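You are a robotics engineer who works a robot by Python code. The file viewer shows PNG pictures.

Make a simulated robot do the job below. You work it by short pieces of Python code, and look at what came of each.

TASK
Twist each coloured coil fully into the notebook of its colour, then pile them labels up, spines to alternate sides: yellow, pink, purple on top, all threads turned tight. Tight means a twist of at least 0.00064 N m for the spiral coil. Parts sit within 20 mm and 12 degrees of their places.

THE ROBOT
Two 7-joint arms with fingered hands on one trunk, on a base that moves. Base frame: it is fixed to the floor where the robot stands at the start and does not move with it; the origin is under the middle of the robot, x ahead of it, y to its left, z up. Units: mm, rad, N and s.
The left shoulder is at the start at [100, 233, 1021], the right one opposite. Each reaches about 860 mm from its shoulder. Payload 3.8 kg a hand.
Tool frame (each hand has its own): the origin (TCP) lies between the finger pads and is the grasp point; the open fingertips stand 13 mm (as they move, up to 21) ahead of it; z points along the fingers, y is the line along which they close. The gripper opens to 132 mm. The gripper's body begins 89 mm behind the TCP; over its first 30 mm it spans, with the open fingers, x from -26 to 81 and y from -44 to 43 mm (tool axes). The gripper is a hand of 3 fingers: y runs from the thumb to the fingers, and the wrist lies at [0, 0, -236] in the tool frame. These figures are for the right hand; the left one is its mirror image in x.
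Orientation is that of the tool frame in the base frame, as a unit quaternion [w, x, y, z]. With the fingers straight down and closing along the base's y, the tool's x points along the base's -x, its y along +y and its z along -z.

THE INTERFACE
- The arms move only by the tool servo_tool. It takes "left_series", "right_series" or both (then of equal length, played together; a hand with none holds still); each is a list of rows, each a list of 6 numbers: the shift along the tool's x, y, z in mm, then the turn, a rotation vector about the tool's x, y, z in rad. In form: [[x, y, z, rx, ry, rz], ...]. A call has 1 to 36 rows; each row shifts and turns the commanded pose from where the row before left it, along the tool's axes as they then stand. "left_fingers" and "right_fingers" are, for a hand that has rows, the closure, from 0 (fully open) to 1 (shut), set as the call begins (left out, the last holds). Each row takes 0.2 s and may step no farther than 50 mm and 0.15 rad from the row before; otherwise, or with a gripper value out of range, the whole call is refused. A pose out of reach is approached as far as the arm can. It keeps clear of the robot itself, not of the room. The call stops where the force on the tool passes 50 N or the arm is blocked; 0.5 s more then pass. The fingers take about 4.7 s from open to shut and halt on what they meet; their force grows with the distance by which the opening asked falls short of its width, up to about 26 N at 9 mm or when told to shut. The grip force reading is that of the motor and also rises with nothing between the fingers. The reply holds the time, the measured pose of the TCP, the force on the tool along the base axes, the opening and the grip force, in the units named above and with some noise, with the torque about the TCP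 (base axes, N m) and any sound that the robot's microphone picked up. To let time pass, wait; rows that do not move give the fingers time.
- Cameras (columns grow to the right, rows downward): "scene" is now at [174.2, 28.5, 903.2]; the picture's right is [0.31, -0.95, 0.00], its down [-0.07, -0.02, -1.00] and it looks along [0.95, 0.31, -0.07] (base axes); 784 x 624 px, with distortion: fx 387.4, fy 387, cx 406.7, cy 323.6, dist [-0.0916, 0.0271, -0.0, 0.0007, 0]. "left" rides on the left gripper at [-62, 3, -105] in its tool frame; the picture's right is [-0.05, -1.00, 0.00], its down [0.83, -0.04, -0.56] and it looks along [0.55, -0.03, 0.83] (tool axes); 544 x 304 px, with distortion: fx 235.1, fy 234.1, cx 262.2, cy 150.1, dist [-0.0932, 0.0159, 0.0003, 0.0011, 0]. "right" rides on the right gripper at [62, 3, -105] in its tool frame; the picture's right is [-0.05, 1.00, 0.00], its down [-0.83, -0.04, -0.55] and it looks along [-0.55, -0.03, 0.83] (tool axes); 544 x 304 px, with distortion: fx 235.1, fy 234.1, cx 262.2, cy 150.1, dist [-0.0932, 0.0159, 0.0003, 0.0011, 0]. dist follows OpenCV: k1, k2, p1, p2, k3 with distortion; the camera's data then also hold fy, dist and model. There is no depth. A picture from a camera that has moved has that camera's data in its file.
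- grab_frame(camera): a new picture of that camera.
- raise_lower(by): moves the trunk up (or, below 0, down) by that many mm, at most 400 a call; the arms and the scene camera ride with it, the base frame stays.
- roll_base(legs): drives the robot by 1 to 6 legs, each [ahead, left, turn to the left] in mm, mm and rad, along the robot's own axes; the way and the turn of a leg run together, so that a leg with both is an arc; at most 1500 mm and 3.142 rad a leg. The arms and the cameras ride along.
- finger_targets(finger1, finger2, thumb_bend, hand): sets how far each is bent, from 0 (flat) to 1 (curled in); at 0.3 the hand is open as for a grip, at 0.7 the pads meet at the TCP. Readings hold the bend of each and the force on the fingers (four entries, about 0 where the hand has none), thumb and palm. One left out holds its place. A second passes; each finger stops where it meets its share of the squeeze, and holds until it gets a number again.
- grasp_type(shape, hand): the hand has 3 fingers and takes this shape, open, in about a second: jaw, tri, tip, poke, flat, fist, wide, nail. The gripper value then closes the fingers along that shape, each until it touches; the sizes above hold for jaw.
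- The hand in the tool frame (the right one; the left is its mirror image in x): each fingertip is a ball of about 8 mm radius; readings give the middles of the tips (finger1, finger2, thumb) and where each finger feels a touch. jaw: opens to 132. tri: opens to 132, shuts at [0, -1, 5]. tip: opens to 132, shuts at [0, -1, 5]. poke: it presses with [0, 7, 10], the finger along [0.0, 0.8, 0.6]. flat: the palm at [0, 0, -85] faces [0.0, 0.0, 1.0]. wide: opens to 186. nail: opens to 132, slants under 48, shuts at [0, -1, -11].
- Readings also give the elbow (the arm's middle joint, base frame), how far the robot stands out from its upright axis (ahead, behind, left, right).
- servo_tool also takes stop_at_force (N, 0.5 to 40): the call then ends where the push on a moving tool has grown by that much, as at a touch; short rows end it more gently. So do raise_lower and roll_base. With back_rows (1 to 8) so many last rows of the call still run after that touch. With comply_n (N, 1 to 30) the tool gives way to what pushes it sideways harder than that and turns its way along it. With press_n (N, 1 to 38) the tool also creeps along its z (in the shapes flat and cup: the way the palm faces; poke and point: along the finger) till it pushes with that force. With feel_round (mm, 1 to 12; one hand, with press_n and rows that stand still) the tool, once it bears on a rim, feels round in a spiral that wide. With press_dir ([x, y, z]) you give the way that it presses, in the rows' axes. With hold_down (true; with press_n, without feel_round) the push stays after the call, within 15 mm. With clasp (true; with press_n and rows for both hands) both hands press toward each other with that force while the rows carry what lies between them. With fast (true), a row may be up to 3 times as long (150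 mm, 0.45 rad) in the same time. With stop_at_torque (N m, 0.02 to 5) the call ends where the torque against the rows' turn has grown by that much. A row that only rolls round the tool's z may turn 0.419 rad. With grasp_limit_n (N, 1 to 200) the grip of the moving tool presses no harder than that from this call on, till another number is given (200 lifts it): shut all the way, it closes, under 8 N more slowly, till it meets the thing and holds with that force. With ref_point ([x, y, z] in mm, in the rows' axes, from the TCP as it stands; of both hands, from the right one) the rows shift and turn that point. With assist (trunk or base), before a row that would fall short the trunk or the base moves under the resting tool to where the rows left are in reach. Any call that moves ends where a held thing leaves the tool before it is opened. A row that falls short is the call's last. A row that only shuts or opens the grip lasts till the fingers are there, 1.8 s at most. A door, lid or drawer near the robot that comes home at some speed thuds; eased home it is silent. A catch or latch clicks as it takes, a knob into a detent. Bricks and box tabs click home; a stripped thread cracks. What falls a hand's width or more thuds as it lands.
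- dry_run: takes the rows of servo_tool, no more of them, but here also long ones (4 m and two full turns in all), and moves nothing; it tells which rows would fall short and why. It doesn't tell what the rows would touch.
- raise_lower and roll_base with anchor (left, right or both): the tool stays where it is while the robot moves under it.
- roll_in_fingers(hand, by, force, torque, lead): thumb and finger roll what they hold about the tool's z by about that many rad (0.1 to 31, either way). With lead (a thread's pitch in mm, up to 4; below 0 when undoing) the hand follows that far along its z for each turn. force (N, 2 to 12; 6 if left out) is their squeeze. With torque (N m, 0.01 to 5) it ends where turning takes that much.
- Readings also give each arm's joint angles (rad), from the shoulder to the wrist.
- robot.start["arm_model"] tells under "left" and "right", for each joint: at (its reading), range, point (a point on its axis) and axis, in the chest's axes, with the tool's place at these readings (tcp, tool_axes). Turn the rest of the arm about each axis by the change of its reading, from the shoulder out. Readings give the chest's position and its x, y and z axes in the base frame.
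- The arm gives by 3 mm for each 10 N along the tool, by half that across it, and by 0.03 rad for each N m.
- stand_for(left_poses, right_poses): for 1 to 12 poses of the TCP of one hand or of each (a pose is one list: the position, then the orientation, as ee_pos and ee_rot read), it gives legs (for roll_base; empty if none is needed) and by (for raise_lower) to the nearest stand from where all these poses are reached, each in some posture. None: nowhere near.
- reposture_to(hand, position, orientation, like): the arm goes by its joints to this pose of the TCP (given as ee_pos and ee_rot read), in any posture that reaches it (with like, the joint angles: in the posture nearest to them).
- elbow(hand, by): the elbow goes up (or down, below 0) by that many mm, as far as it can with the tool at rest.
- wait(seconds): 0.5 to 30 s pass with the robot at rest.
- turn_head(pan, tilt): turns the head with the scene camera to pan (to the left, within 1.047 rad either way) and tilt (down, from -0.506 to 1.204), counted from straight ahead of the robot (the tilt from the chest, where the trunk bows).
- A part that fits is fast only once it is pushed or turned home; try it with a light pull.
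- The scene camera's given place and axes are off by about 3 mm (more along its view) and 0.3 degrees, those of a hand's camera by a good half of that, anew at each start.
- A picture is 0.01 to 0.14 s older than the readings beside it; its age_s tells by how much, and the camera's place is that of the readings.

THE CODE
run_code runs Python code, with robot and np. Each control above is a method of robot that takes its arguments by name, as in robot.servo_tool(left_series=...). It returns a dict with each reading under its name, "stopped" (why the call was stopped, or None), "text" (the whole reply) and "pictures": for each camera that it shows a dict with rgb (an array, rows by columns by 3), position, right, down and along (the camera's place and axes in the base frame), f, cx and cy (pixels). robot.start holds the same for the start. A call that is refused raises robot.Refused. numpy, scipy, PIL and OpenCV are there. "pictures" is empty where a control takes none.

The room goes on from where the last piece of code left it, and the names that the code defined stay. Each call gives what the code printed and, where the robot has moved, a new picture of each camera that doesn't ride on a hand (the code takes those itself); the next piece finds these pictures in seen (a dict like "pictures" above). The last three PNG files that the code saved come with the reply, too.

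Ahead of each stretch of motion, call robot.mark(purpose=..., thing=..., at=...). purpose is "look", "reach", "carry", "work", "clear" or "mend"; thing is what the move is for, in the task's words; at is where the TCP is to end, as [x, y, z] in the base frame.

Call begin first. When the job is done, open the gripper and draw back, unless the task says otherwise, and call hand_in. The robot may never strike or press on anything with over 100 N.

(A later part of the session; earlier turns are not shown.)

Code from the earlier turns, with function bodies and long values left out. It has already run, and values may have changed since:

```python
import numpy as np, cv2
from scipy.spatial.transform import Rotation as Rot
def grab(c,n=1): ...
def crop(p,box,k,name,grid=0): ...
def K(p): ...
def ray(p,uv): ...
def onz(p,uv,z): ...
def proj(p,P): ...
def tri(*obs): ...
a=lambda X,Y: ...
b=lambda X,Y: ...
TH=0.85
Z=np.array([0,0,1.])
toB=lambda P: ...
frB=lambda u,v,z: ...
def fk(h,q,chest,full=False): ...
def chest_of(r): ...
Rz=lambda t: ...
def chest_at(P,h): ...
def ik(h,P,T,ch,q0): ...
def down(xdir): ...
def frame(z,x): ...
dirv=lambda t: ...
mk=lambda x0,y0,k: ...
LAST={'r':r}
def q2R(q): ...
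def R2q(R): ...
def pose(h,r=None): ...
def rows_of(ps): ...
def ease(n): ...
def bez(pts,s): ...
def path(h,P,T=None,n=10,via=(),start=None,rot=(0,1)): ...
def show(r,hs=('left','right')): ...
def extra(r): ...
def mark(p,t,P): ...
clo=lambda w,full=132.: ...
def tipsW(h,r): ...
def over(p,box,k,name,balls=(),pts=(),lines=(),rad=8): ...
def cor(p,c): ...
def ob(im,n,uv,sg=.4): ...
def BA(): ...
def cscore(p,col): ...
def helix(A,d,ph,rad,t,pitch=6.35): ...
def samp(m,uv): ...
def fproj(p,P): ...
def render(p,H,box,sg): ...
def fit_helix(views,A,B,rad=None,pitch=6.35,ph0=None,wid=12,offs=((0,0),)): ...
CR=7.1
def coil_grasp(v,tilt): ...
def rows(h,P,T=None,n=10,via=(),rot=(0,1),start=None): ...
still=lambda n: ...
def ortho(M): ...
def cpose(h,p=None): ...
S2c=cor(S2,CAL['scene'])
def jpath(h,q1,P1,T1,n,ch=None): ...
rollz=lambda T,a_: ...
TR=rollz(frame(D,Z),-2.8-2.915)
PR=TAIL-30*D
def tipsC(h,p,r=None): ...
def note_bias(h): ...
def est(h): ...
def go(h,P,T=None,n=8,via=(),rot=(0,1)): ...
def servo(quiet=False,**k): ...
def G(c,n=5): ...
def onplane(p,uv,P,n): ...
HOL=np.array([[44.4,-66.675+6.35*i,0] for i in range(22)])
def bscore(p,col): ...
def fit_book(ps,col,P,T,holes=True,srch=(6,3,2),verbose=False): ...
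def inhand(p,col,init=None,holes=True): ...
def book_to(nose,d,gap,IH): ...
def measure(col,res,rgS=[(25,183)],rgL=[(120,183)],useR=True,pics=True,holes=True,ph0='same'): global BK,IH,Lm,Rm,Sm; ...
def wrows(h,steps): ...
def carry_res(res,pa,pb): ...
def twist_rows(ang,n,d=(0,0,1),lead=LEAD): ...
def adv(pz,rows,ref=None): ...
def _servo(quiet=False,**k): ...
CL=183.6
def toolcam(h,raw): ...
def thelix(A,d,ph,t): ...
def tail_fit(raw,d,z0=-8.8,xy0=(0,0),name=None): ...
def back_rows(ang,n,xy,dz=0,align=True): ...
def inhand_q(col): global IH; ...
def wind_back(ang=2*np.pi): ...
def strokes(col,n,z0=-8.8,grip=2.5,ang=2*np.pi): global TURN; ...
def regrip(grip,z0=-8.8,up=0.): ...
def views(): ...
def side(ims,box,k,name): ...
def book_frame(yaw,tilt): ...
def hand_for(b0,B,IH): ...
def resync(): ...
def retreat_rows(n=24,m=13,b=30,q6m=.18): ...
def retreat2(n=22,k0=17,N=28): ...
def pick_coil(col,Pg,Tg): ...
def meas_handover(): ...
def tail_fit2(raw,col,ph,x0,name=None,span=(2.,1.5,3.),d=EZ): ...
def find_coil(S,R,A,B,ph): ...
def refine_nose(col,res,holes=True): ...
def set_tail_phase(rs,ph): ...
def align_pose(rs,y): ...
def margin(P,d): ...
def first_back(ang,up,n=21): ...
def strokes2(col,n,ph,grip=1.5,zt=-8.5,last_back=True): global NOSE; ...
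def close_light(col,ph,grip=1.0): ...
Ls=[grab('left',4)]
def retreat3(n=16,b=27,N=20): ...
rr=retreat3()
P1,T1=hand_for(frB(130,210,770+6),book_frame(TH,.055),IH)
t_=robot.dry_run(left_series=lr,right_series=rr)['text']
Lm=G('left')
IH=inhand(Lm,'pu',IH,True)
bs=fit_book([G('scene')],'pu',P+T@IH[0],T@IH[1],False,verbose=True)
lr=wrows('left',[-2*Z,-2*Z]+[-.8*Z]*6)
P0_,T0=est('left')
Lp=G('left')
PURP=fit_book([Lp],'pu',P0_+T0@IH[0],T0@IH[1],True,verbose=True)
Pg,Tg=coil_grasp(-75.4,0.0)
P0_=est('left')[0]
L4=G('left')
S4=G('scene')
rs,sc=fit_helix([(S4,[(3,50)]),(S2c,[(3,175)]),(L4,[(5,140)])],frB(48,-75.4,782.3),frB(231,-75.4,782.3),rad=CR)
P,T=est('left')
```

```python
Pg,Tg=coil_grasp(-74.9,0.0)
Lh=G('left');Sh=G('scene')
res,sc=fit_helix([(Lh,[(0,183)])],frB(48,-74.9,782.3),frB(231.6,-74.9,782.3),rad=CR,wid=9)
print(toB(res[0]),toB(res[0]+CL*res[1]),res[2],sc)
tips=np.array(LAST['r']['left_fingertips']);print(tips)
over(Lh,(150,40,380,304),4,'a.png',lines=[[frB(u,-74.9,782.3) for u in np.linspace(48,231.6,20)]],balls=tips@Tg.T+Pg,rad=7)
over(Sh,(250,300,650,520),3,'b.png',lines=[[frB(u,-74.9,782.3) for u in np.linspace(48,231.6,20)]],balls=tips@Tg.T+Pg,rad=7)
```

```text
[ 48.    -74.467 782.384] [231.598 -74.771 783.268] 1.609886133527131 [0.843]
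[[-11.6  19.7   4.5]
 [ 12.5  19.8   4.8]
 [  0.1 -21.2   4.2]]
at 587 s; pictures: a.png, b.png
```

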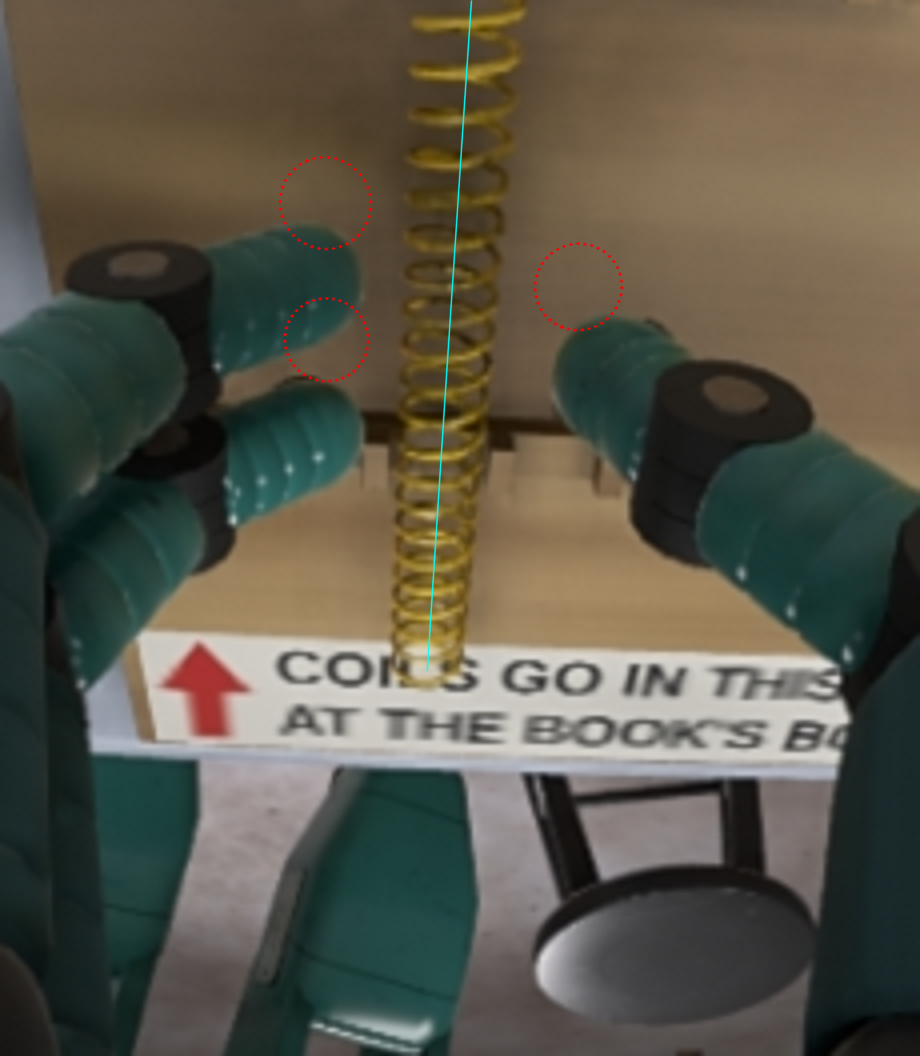

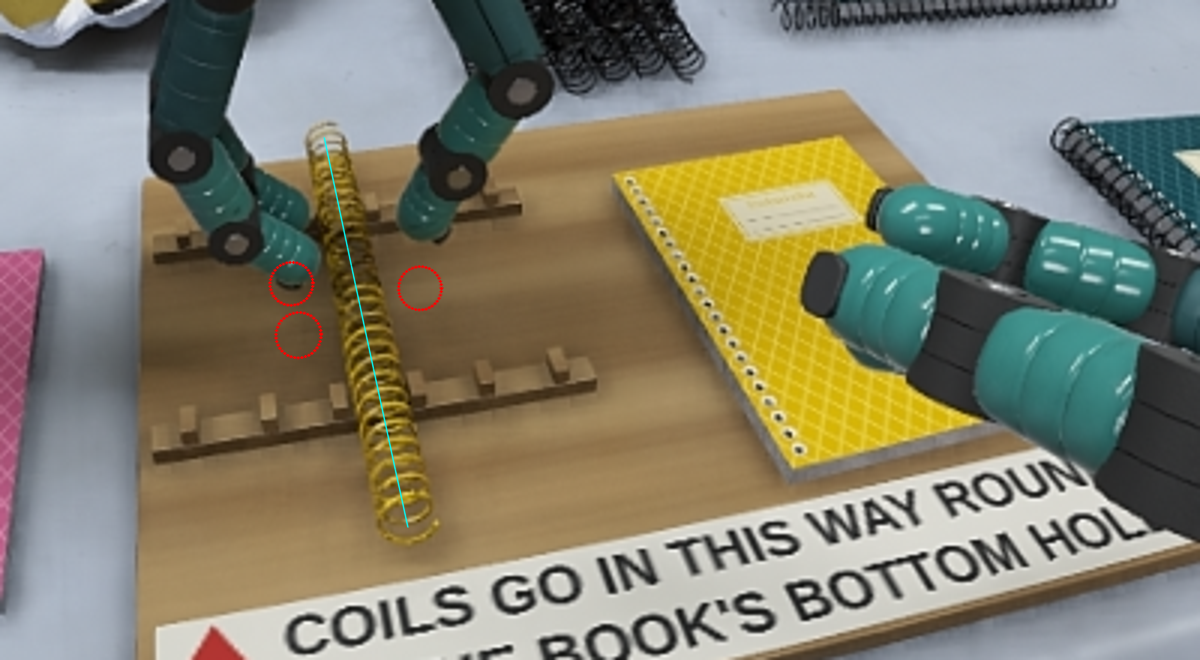

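```python
Pg,Tg=coil_grasp(-74.7,0.0)
r=pick_coil('ye',Pg,Tg)
res=meas_handover()
```

```text
[0.0, 0.1, 0.0, 0.0, 0.0, 0.0] [632.7, 209.3, 785.7] [631.695 209.822 785.9  ]
t 590.8 stopped None
  left P [632.5, 209.4, 785.9] q [0.0, -0.41, 0.912, 0.003] F [0.8, -0.3, -0.8] M [0.01, -0.01, -0.02] open 13.4 grip 5.4 ff [2.4, 1.9, 0.0, 0.1, 4.4, 0.1] 
      tips [[-11.3, 13.9, 5.0], [12.2, 14.1, 4.8], [0.5, -16.0, 4.2]] J [1.356, 0.747, -1.314, 1.637, -1.843, 1.388, 0.033]
  >> left_mean force: [-0.38, -0.13, 0.17]
  >> left_touch: [[-11.2, 7.1, 4.9], [11.7, 7.6, 4.8], [0.0, -9.7, 3.9]]
  >> right_mean force: [0.0, 0.26, -0.12]
  >> left joints allow a turn about the tool's z of: [2.967, -3.316]
t 593.9 stopped None
  left P [593.9, 161.4, 899.6] q [0.002, 0.726, -0.688, 0.0] F [0.5, -0.5, -0.5] M [0.0, 0.01, 0.0] open 13.3 grip 5.0 ff [2.4, 2.1, 0.0, 0.0, 4.5, 0.0] 
      tips [[-11.3, 13.9, 5.0], [12.2, 14.1, 4.8], [0.5, -16.0, 4.2]] J [1.48, 0.806, -1.183, 1.929, -1.691, 1.588, 1.045]
  >> left_touch: [[-11.2, 6.9, 3.9], [12.1, 7.8, 4.9], [-0.7, -9.0, 3.7]]
  >> left joints allow a turn about the tool's z of: [4.014, -1.92]
(array([598.34 ,  70.017, 896.834]), array([-0.046,  0.999, -0.009]), 2.328708316178843, 7.1, 6.35) [0.483 0.798 0.71 ] [-0.049  0.999  0.   ]
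[ 0.018 -0.869 29.959] [0.003 0.01  1.   ]
at 594 s; pictures: scene, a.png, b.png, c.png
```

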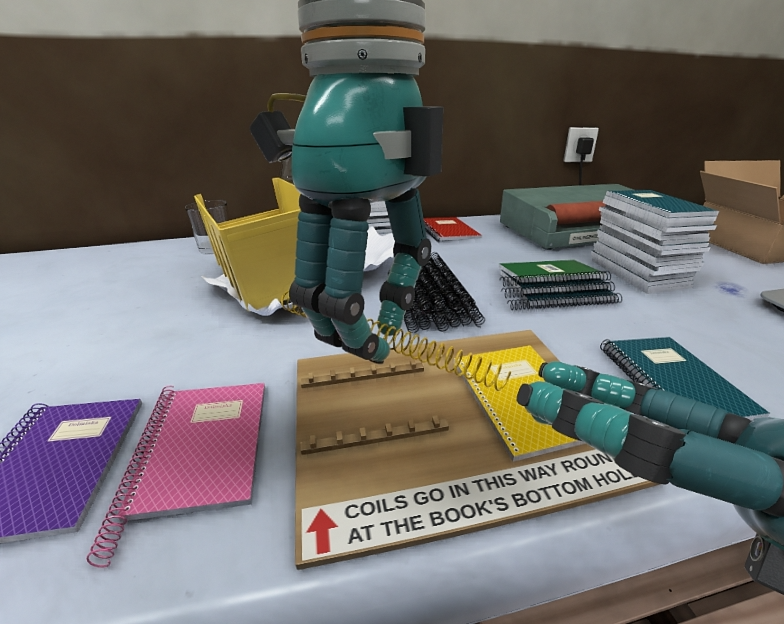

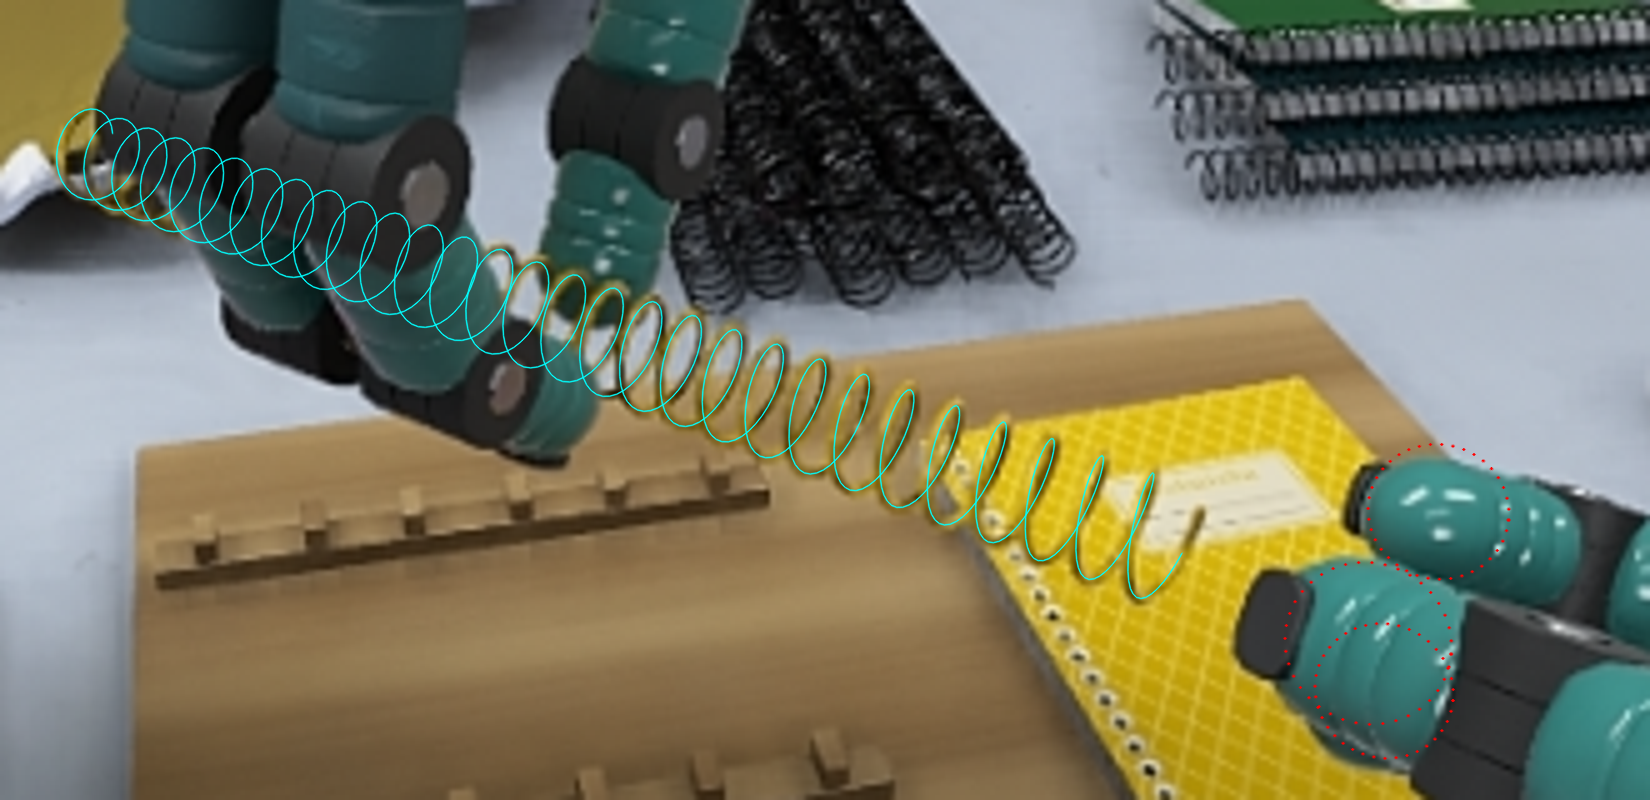

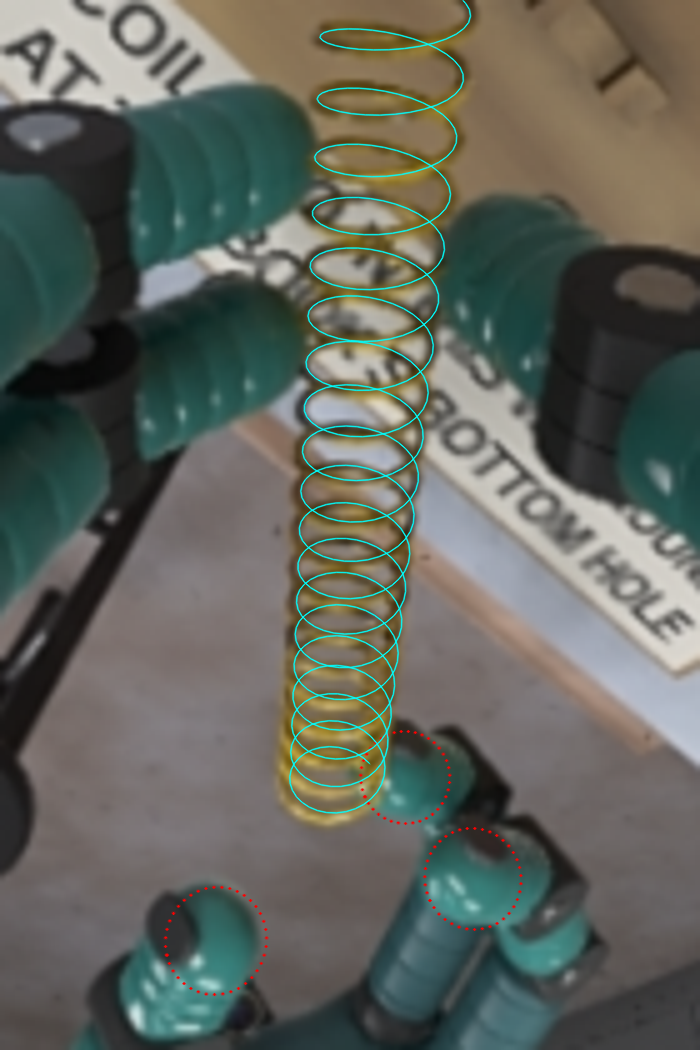

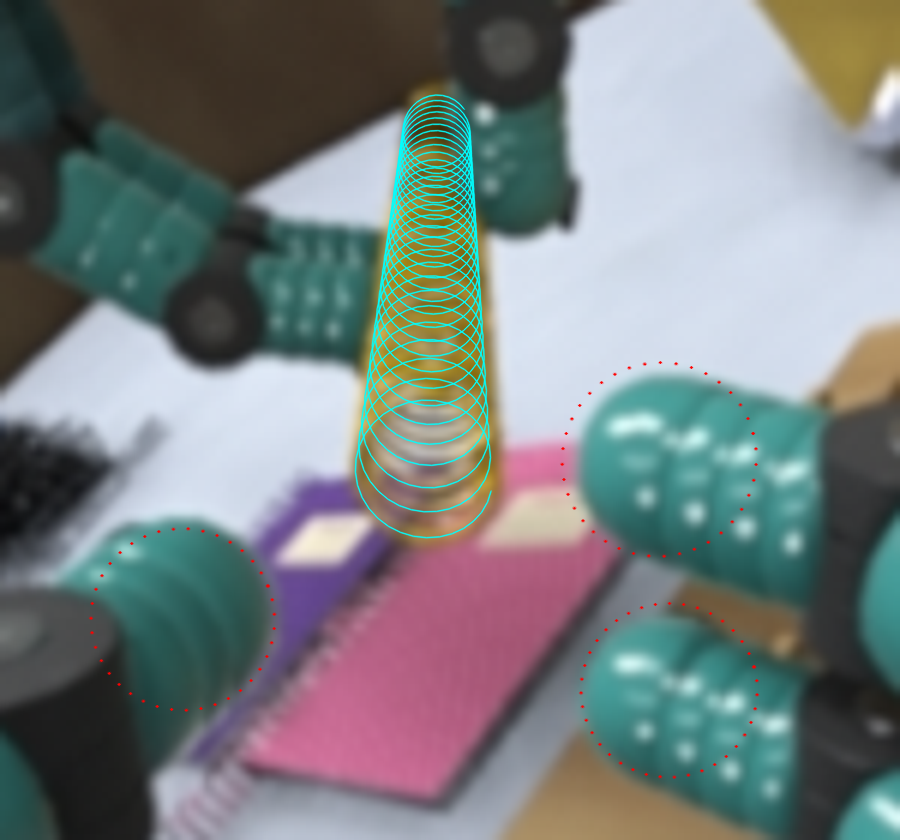

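```python
res=set_tail_phase(res,1.3)
P,T=est('right');T1=frame(res[1],T[:,0]);P1=res[0]-T1@np.array([0.2,2.8,-8.3])
mark('reach','yellow coil',P1)
r=servo(right_series=go('right',P1,T1,7,via=[P1-15*res[1]]))
for ph in (0.8,1.0,1.3,1.6):
    print(ph,tail_fit2(grab('right',4),'ye',ph,[-.6,2.7,-8.5],'a.png' if ph==1.3 else None))
R=G('right');crop(R,(215,95,315,170),8,'b.png')
```

```text
t 595.6 stopped None
  right P [594.9, 77.9, 896.5] q [0.626, -0.614, -0.355, -0.324] F [0.0, -0.9, 0.1] M [0.0, -0.04, 0.0] open 25.9 grip 0.2 ff [0.0, 0.0, 0.0, 0.0, 0.1, 0.0] 
      tips [[12.0, 19.6, 5.2], [-10.7, 21.2, 4.9], [-0.3, -21.8, 3.9]] J [0.37, 0.796, -0.745, 2.054, -0.887, 0.234, -2.608]
  >> left_touch: [[-10.8, 6.8, 5.1], [12.1, 8.0, 4.3], [-0.3, -9.1, 4.2]]
  >> right joints allow a turn about the tool's z of: [6.283, -0.698]
0.8 (array([ 0.381,  3.102, -8.311]), 0.82)
1.0 (array([ 0.364,  3.096, -8.088]), 0.82)
1.3 (array([ 0.331,  3.089, -7.725]), 0.81)
1.6 (array([ 0.497,  3.144, -7.701]), 0.8)
at 596 s; pictures: scene, a.png, b.png
```

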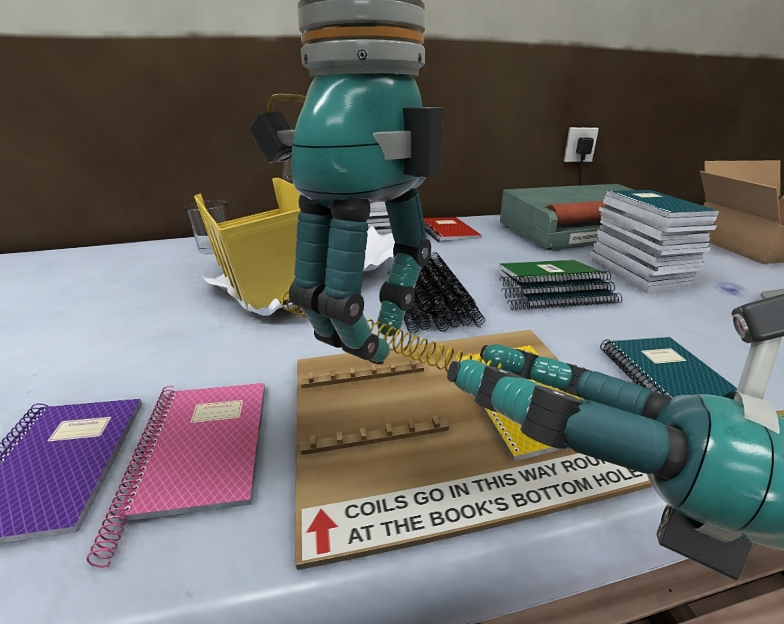

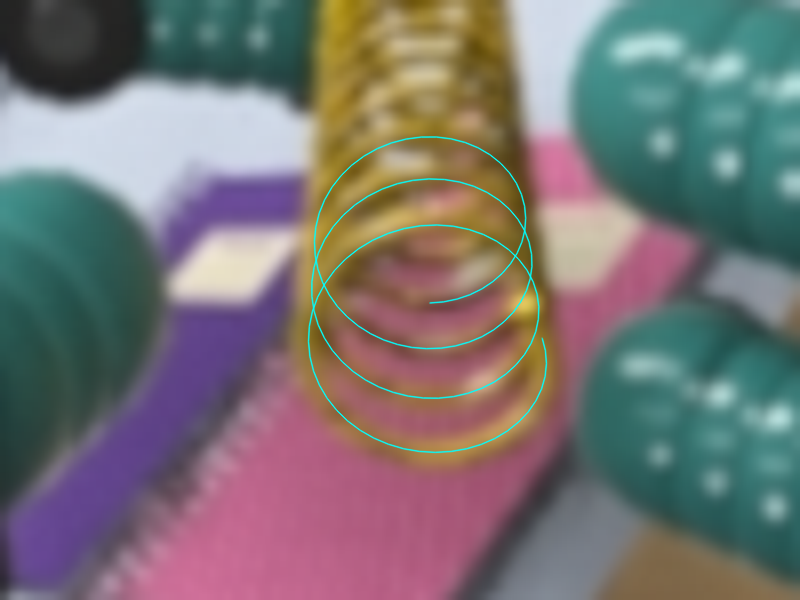

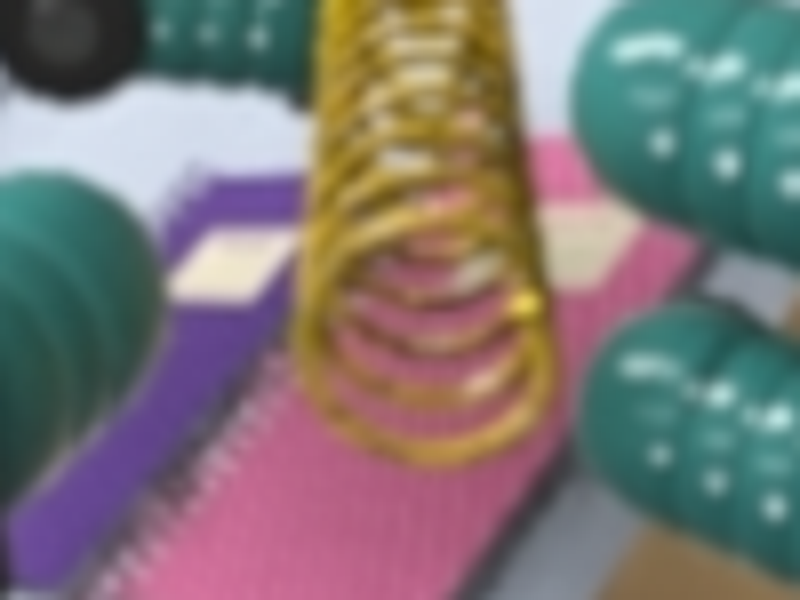

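```python
r=servo(right_series=[[0.9,0.4,0.6,0,0,0]]+still(6),right_fingers=1.0,grasp_limit_n=6.5)
print(tail_fit2(grab('right',4),'ye',1.1,[-.6,2.7,-8.5]))
# yellow book pose from the earlier unobstructed scene picture
Yb=fit_book([Sh],'ye',frB(122,-232,775),book_frame(TH+.037,0),True,verbose=True);print(toB(Yb[0]),np.arctan2(Yb[1][1,1],Yb[1][0,1])-TH,Yb[1][2])
Pb=frB(122,-232,777.6);Tb=book_frame(TH+.037,0);Ph=Pb+28*Z;P0,T0=est('left')
ps=path('left',Ph,Tb,27,[P0+[0,0,85],P0+[60,-20,70],Ph+[0,0,110]],est('left'),(.06,.97))
print(Pb,P0)
print(np.array([p for p,_ in ps])[::2].round(0))
lr=still(2)+[[0,0,-1,0,0,0]]+go('left',Ph,Tb,27,via=[P0+[0,0,85],P0+[60,-20,70],Ph+[0,0,110]],rot=(.06,.97))
print(robot.dry_run(left_series=lr)['text'])
bx=np.array([[49,72.6,0],[49,-72.6,0],[-49,-72.6,0],[-49,72.6,0],[49,72.6,0]])@Tb.T+frB(122,-232,775)
over(Sh,(430,320,620,480),6,'a.png',lines=[bx])
```

```text
t 597.1 stopped None
  right P [595.1, 78.8, 897.4] q [0.626, -0.612, -0.357, -0.325] F [0.6, -0.4, -0.6] M [-0.01, 0.0, 0.02] open 8.4 grip 6.8 ff [3.1, 2.7, 0.1, 0.0, 5.4, 0.1] 
      tips [[11.4, 12.5, 4.7], [-12.4, 10.7, 4.6], [-0.3, -11.6, 4.7]] J [0.375, 0.798, -0.747, 2.054, -0.887, 0.23, -2.604]
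  >> left_mean force: [0.28, -0.14, -0.01]
  >> left_touch: [[-11.8, 6.6, 4.7], [11.9, 7.5, 5.0], [-0.2, -9.5, 4.6]]
  >> right_mean force: [-0.17, 0.25, -0.17]
  >> right_touch: [[8.2, 8.0, 5.0], [-6.4, 7.8, 5.4], [-0.6, -5.3, 4.5]]
  >> right joints allow a turn about the tool's z of: [6.283, -0.698]
(array([-0.146,  3.351, -9.94 ]), 0.72)
edges 69 holes 5 med 0.06948577058289104
[ 120.656 -230.353  776.535] 0.03280011592389109 [-0.001 -0.006 -1.   ]
[739.215  92.74  777.6  ] [593.363 161.445 899.57 ]
[[593. 161. 900.]
 [593. 161. 906.]
 [595. 161. 920.]
 [601. 159. 937.]
 [612. 154. 950.]
 [628. 148. 954.]
 [646. 140. 952.]
 [667. 130. 942.]
 [687. 120. 927.]
 [707. 110. 905.]
 [723. 101. 878.]
 [734.  96. 849.]
 [738.  93. 823.]
 [739.  93. 808.]]
every row is in reach
left fingertips at the last pose, as now bent (base frame): [[758.0, 96.0, 801.0], [740.0, 111.0, 801.0], [730.0, 80.0, 802.0]]
at 597 s; pictures: scene, a.png
```

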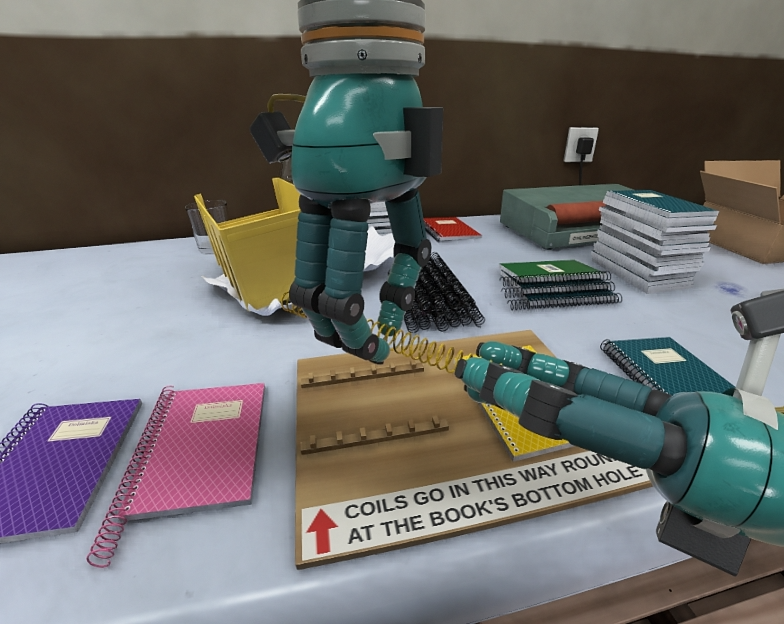

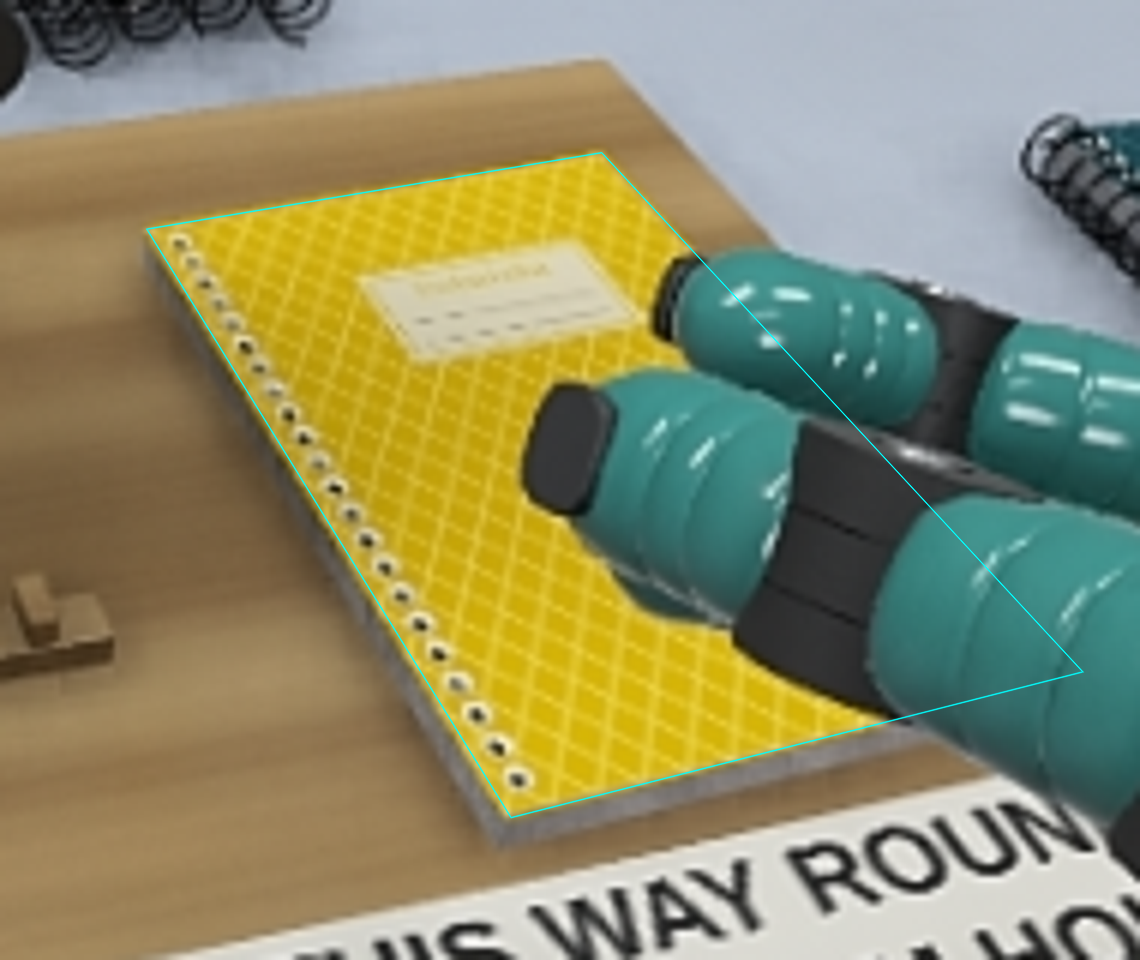

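```python
resH=res;poseH=est('right')
mark('reach','yellow notebook',Pb)
r=servo(left_series=lr,left_fingers=clo(156,186))
Lh=G('left');P,T=Lh['est']['left']
IHh=inhand(Lh,'ye',(T.T@(frB(122,-232,775)-P),T.T@Tb))
YB=(P+T@IHh[0],T@IHh[1]);print(toB(YB[0]),np.arctan2(YB[1][1,1],YB[1][0,1])-TH)
bx=np.array([[49,72.6,0],[49,0,0],[49,-72.6,0],[0,-72.6,0],[-49,-72.6,0],[-49,0,0],[-49,72.6,0],[0,72.6,0],[49,72.6,0]])
over(Lh,(0,0,544,304),3,'a.png',lines=[bx@YB[1].T+YB[0]],balls=np.array(r['left_fingertips'])@T.T+P,rad=7)
```

```text
t 605.6 stopped None
  left P [740.9, 92.4, 805.7] q [0.0, 0.335, 0.942, 0.002] F [-0.9, -0.1, 0.1] M [-0.03, -0.01, 0.0] open 156.6 grip 0.0 ff [0.1, 0.0, 0.0, 0.0, 0.0, 0.1] 
      tips [[-11.9, 85.1, -1.7], [11.8, 85.7, -2.1], [0.4, -87.5, -2.5]] J [1.564, 0.279, -1.349, 1.058, -1.744, 1.398, -1.574]
  >> right_touch: [[8.1, 7.4, 5.5], [-6.9, 7.3, 5.2], [-1.0, -5.6, 3.8]]
  >> left joints allow a turn about the tool's z of: [1.396, -4.712]
edges 53 holes 0 med 0.061412702937496844
book in hand [-2.297 -4.294 27.141] [-0.014 -0.038  0.019]
[ 117.836 -234.597  779.194] 0.019276016418414588
at 606 s; pictures: scene, a.png
```

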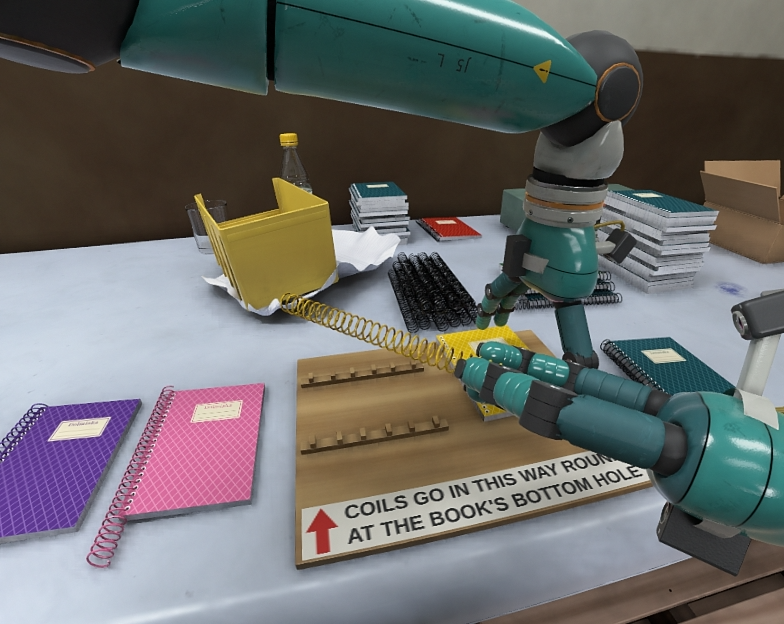

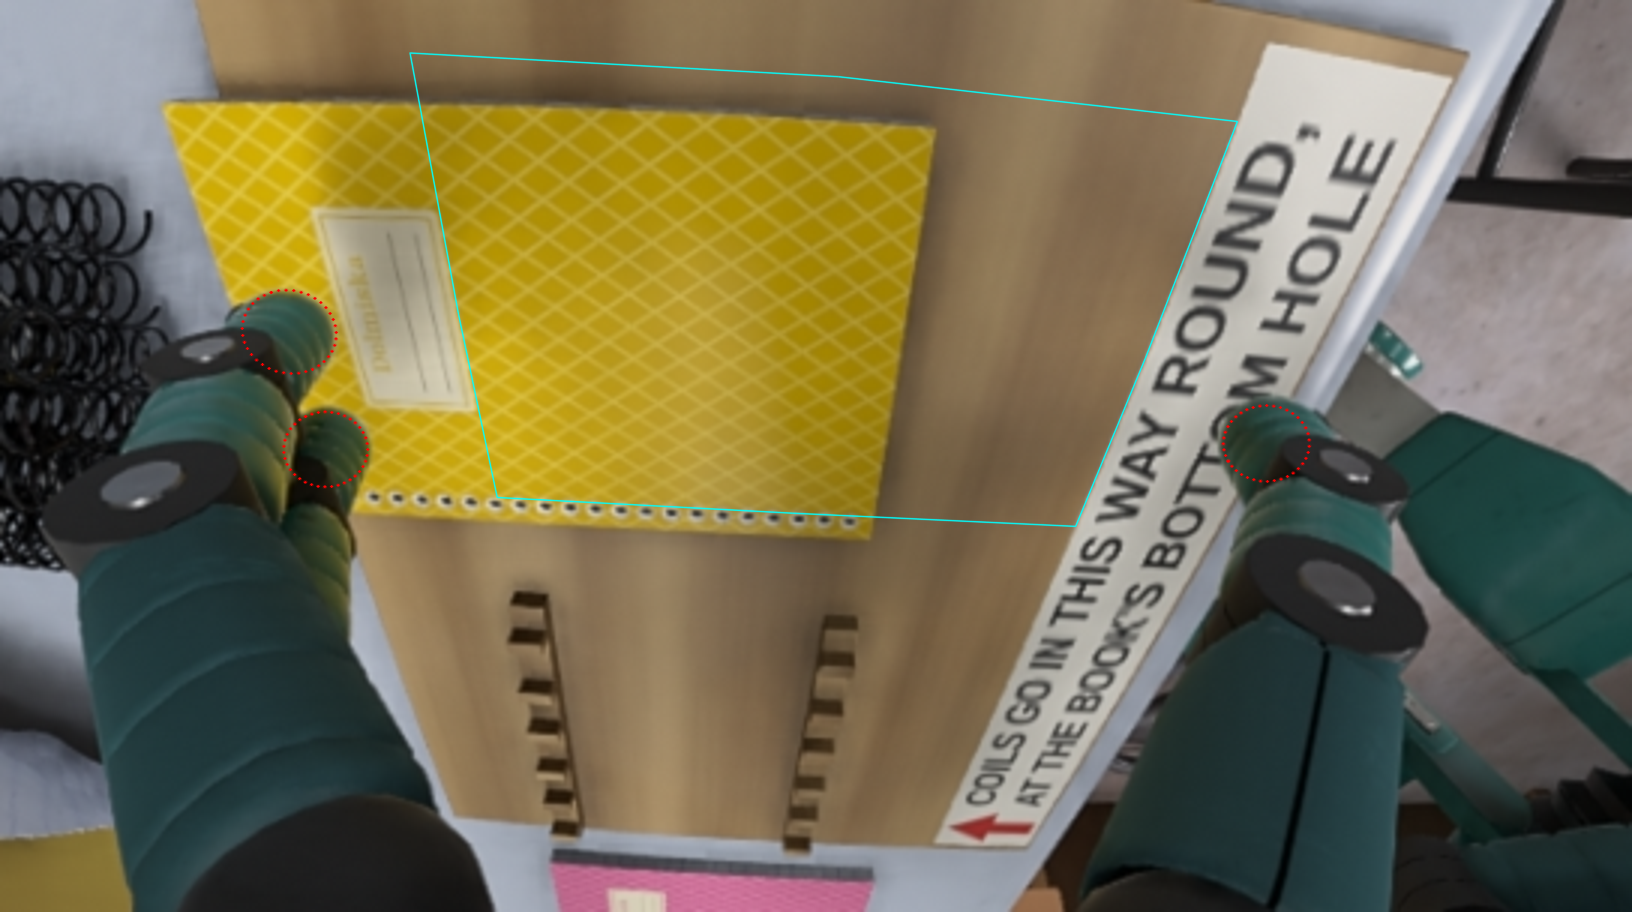

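```python
print(r['text'])
cs=[onz(Lh,np.array(q)/3-1/3,775) for q in [(164,102),(935,128),(872,539)]]
print([toB(c) for c in cs])
```

```text
clock: 605.6
left_ee_pos: [740.9, 92.4, 805.7]
left_ee_rot: [0.0, 0.335, 0.942, 0.002]
left_wrist_force: [-0.9, -0.1, 0.1]
left_moment: [-0.03, -0.01, 0.0]
left_opening: 156.6
left_grip_force: 0.0
left_shape: wide
left_bend: [0.19, 0.19, 0.11]
left_finger forces: [0.1, 0.0, 0.0, 0.0, 0.0, 0.1]
left_fingertips: [[-11.9, 85.1, -1.7], [11.8, 85.7, -2.1], [0.4, -87.5, -2.5]]
left_joint angles: [1.564, 0.279, -1.349, 1.058, -1.744, 1.398, -1.574]
left_elbow: [493.8, 254.6, 1099.8]
right_ee_pos: [595.1, 78.5, 897.5]
right_ee_rot: [0.626, -0.612, -0.357, -0.325]
right_wrist_force: [-0.2, -0.1, 0.1]
right_moment: [-0.01, -0.01, -0.03]
right_opening: 7.4
right_grip_force: 6.4
right_shape: jaw
right_bend: [0.68, 0.68, 0.68]
right_finger forces: [3.1, 2.9, 0.0, 0.0, 5.5, 0.0]
right_fingertips: [[12.6, 11.9, 4.8], [-12.4, 10.7, 4.6], [-0.3, -11.6, 4.7]]
right_touch: [[8.1, 7.4, 5.5], [-6.9, 7.3, 5.2], [-1.0, -5.6, 3.8]]
right_joint angles: [0.375, 0.798, -0.747, 2.054, -0.887, 0.23, -2.604]
right_elbow: [536.6, -445.5, 923.0]
left joints allow a turn about the tool's z of: [1.396, -4.712]
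trunk travel left (down, up): [-460.0, 21.0]
robot x, y, heading: [250.0, -77.8, 0.421]
stands out: [610.0, 280.0, 306.0, 527.0]
chest position: [253.7, -78.9, 1165.6]
chest axes: [[0.8894, 0.4012, -0.2189], [-0.4112, 0.9116, 0.0001], [0.1995, 0.0899, 0.9758]]
head pan, tilt: [0.202, 0.548]
stops so far: 1
[array([ 245.673, -271.041,  775.   ]), array([  99.512, -276.177,  775.   ]), array([  95.332, -176.934,  775.   ])]
at 606 s; pictures: none, as the robot has not moved
```

```python
Lh=G('left');Sh2=G('scene');P,T=Lh['est']['left']
YB=fit_book([Lh],'ye',frB(170.5,-224.5,775),book_frame(TH+.037,0),True,verbose=True)
YB=fit_book([Lh],'ye',*YB,True,verbose=True)
print(toB(YB[0]),np.arctan2(YB[1][1,1],YB[1][0,1])-TH,YB[1][2])
over(Lh,(0,0,544,304),3,'a.png',lines=[bx@YB[1].T+YB[0],[frB(240,v,767.6) for v in np.linspace(-4,-302,20)]],pts=HOL@YB[1].T+YB[0])
over(Sh2,(370,240,640,480),5,'b.png',lines=[bx@YB[1].T+YB[0],[frB(240,v,767.6) for v in np.linspace(-4,-302,20)]])
for q in [(150,212),(160,310),(168,342),(120,180)]:
    print([toB(onz(Lh,np.array(q)/3-1/3,z)).round(0) for z in (762,769,776)])
```

```text
edges 81 holes 20 med 0.10205308133998674
edges 81 holes 20 med 0.10196563224685729
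[ 170.46  -224.638  776.281] 0.03528703361700136 [ 0.001  0.008 -1.   ]
[array([ 269., -245.,  762.]), array([ 262., -247.,  769.]), array([ 256., -250.,  776.])]
[array([ 276., -220.,  762.]), array([ 269., -224.,  769.]), array([ 262., -227.,  776.])]
[array([ 277., -212.,  762.]), array([ 270., -215.,  769.]), array([ 263., -219.,  776.])]
[array([ 274., -252.,  762.]), array([ 267., -254.,  769.]), array([ 260., -256.,  776.])]
at 606 s; pictures: a.png, b.png
```

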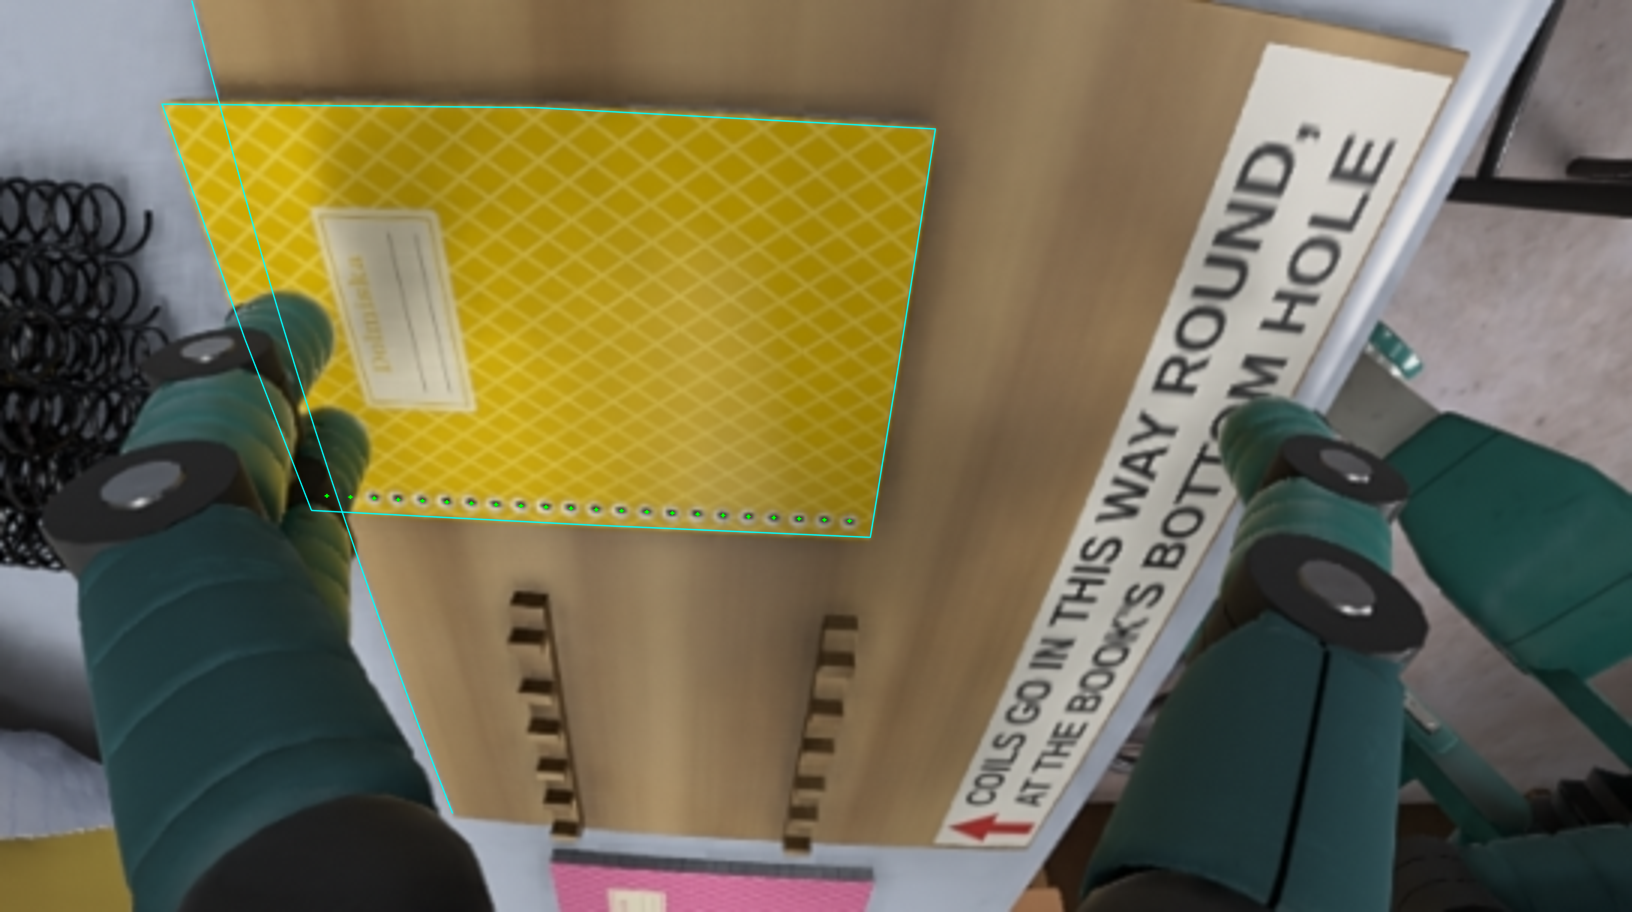

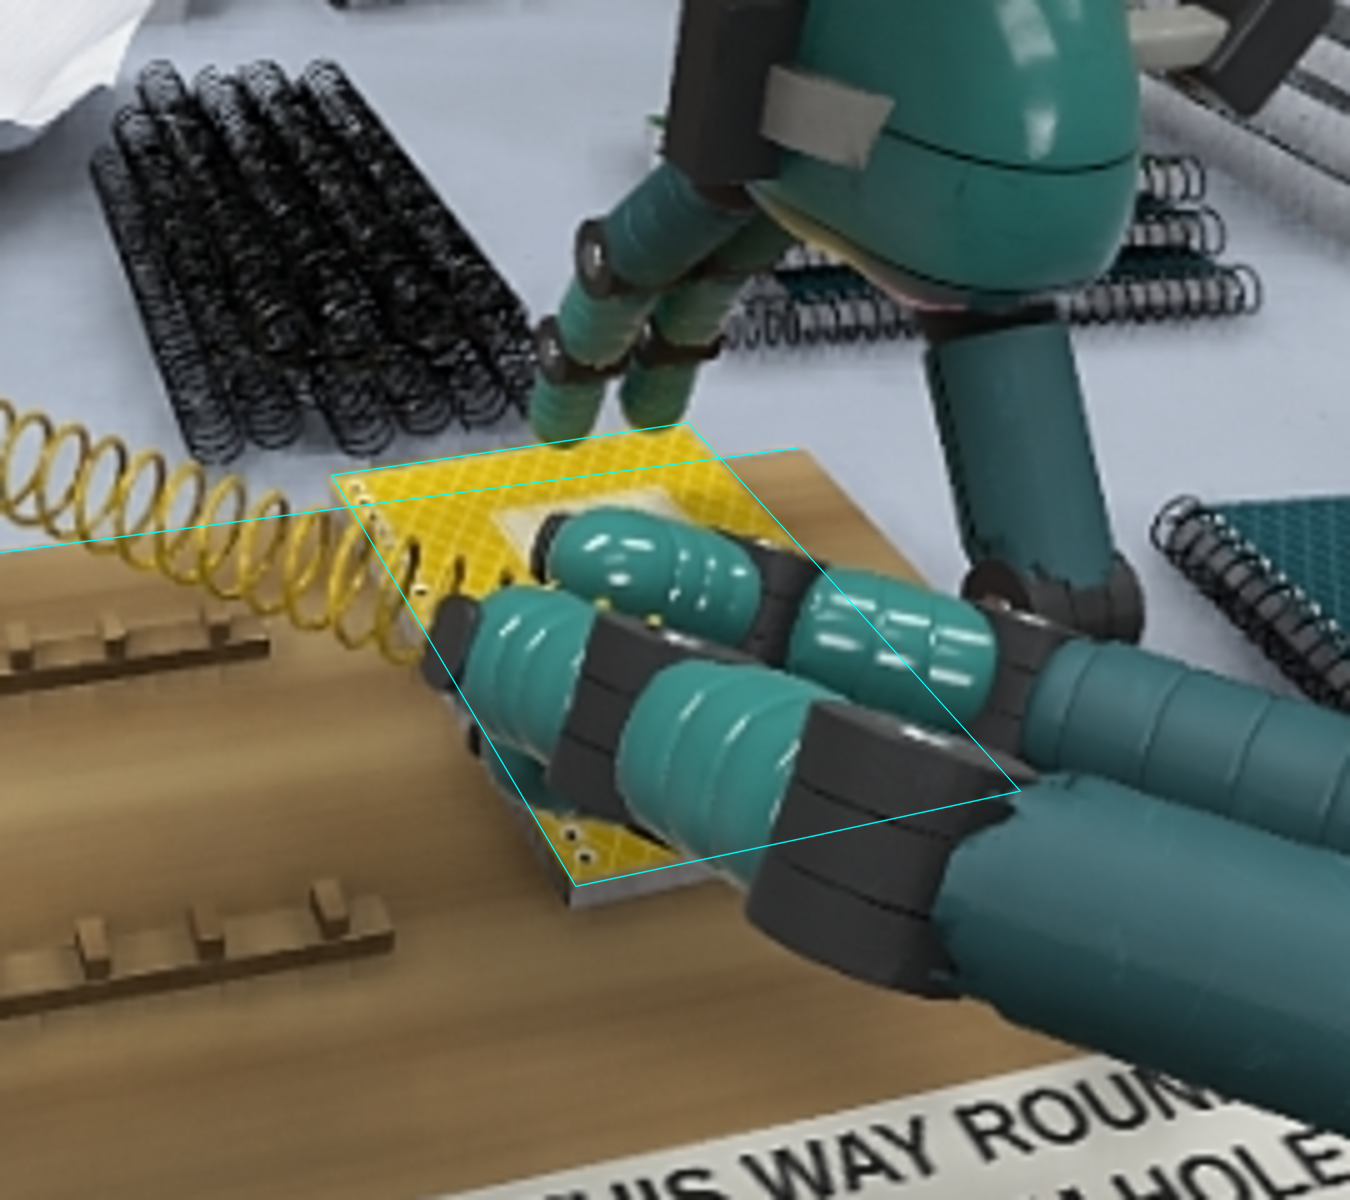

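```python
for q in [(413,332),(425,329),(442,330.5),(456,325),(466,324.5),(474,322)]:
    print(q,toB(onz(Sh,np.array(q),760.8)).round(0))
crop(Sh,(385,285,505,345),10,'a.png',grid=10)
Tb=book_frame(TH+.035,0)@Rot.from_rotvec([.022,0,0]).as_matrix()
c=toB(YB[0]);Pb=frB(c[0]+.7,c[1]+1.0,773.4)
P0=est('left')[0]
lr=go('left',Pb+12*Z,Tb,9,via=[Pb+36*Z])
print(robot.dry_run(left_series=lr+[[0,0,12,0,0,0]])['text'],Pb)
ln=[[frB(u,v,z) for v in np.linspace(-170,-280,12)] for u,z in ((270,761),(270,776))]
over(Lh,(0,20,140,200),6,'b.png',lines=ln,balls=np.array([[-12,82.7,0],[12,82.7,0]])@Tb.T+Pb,rad=8)
```

```text
(413, 332) [ 278. -153.  761.]
(425, 329) [ 281. -170.  761.]
(442, 330.5) [ 273. -192.  761.]
(456, 325) [ 282. -214.  761.]
(466, 324.5) [ 280. -228.  761.]
(474, 322) [ 284. -242.  761.]
every row is in reach
left fingertips at the last pose, as now bent (base frame): [[830.0, 194.0, 773.0], [811.0, 209.0, 773.0], [711.0, 68.0, 778.0]] [765.378 135.192 773.4  ]
at 606 s; pictures: scene, a.png, b.png
```

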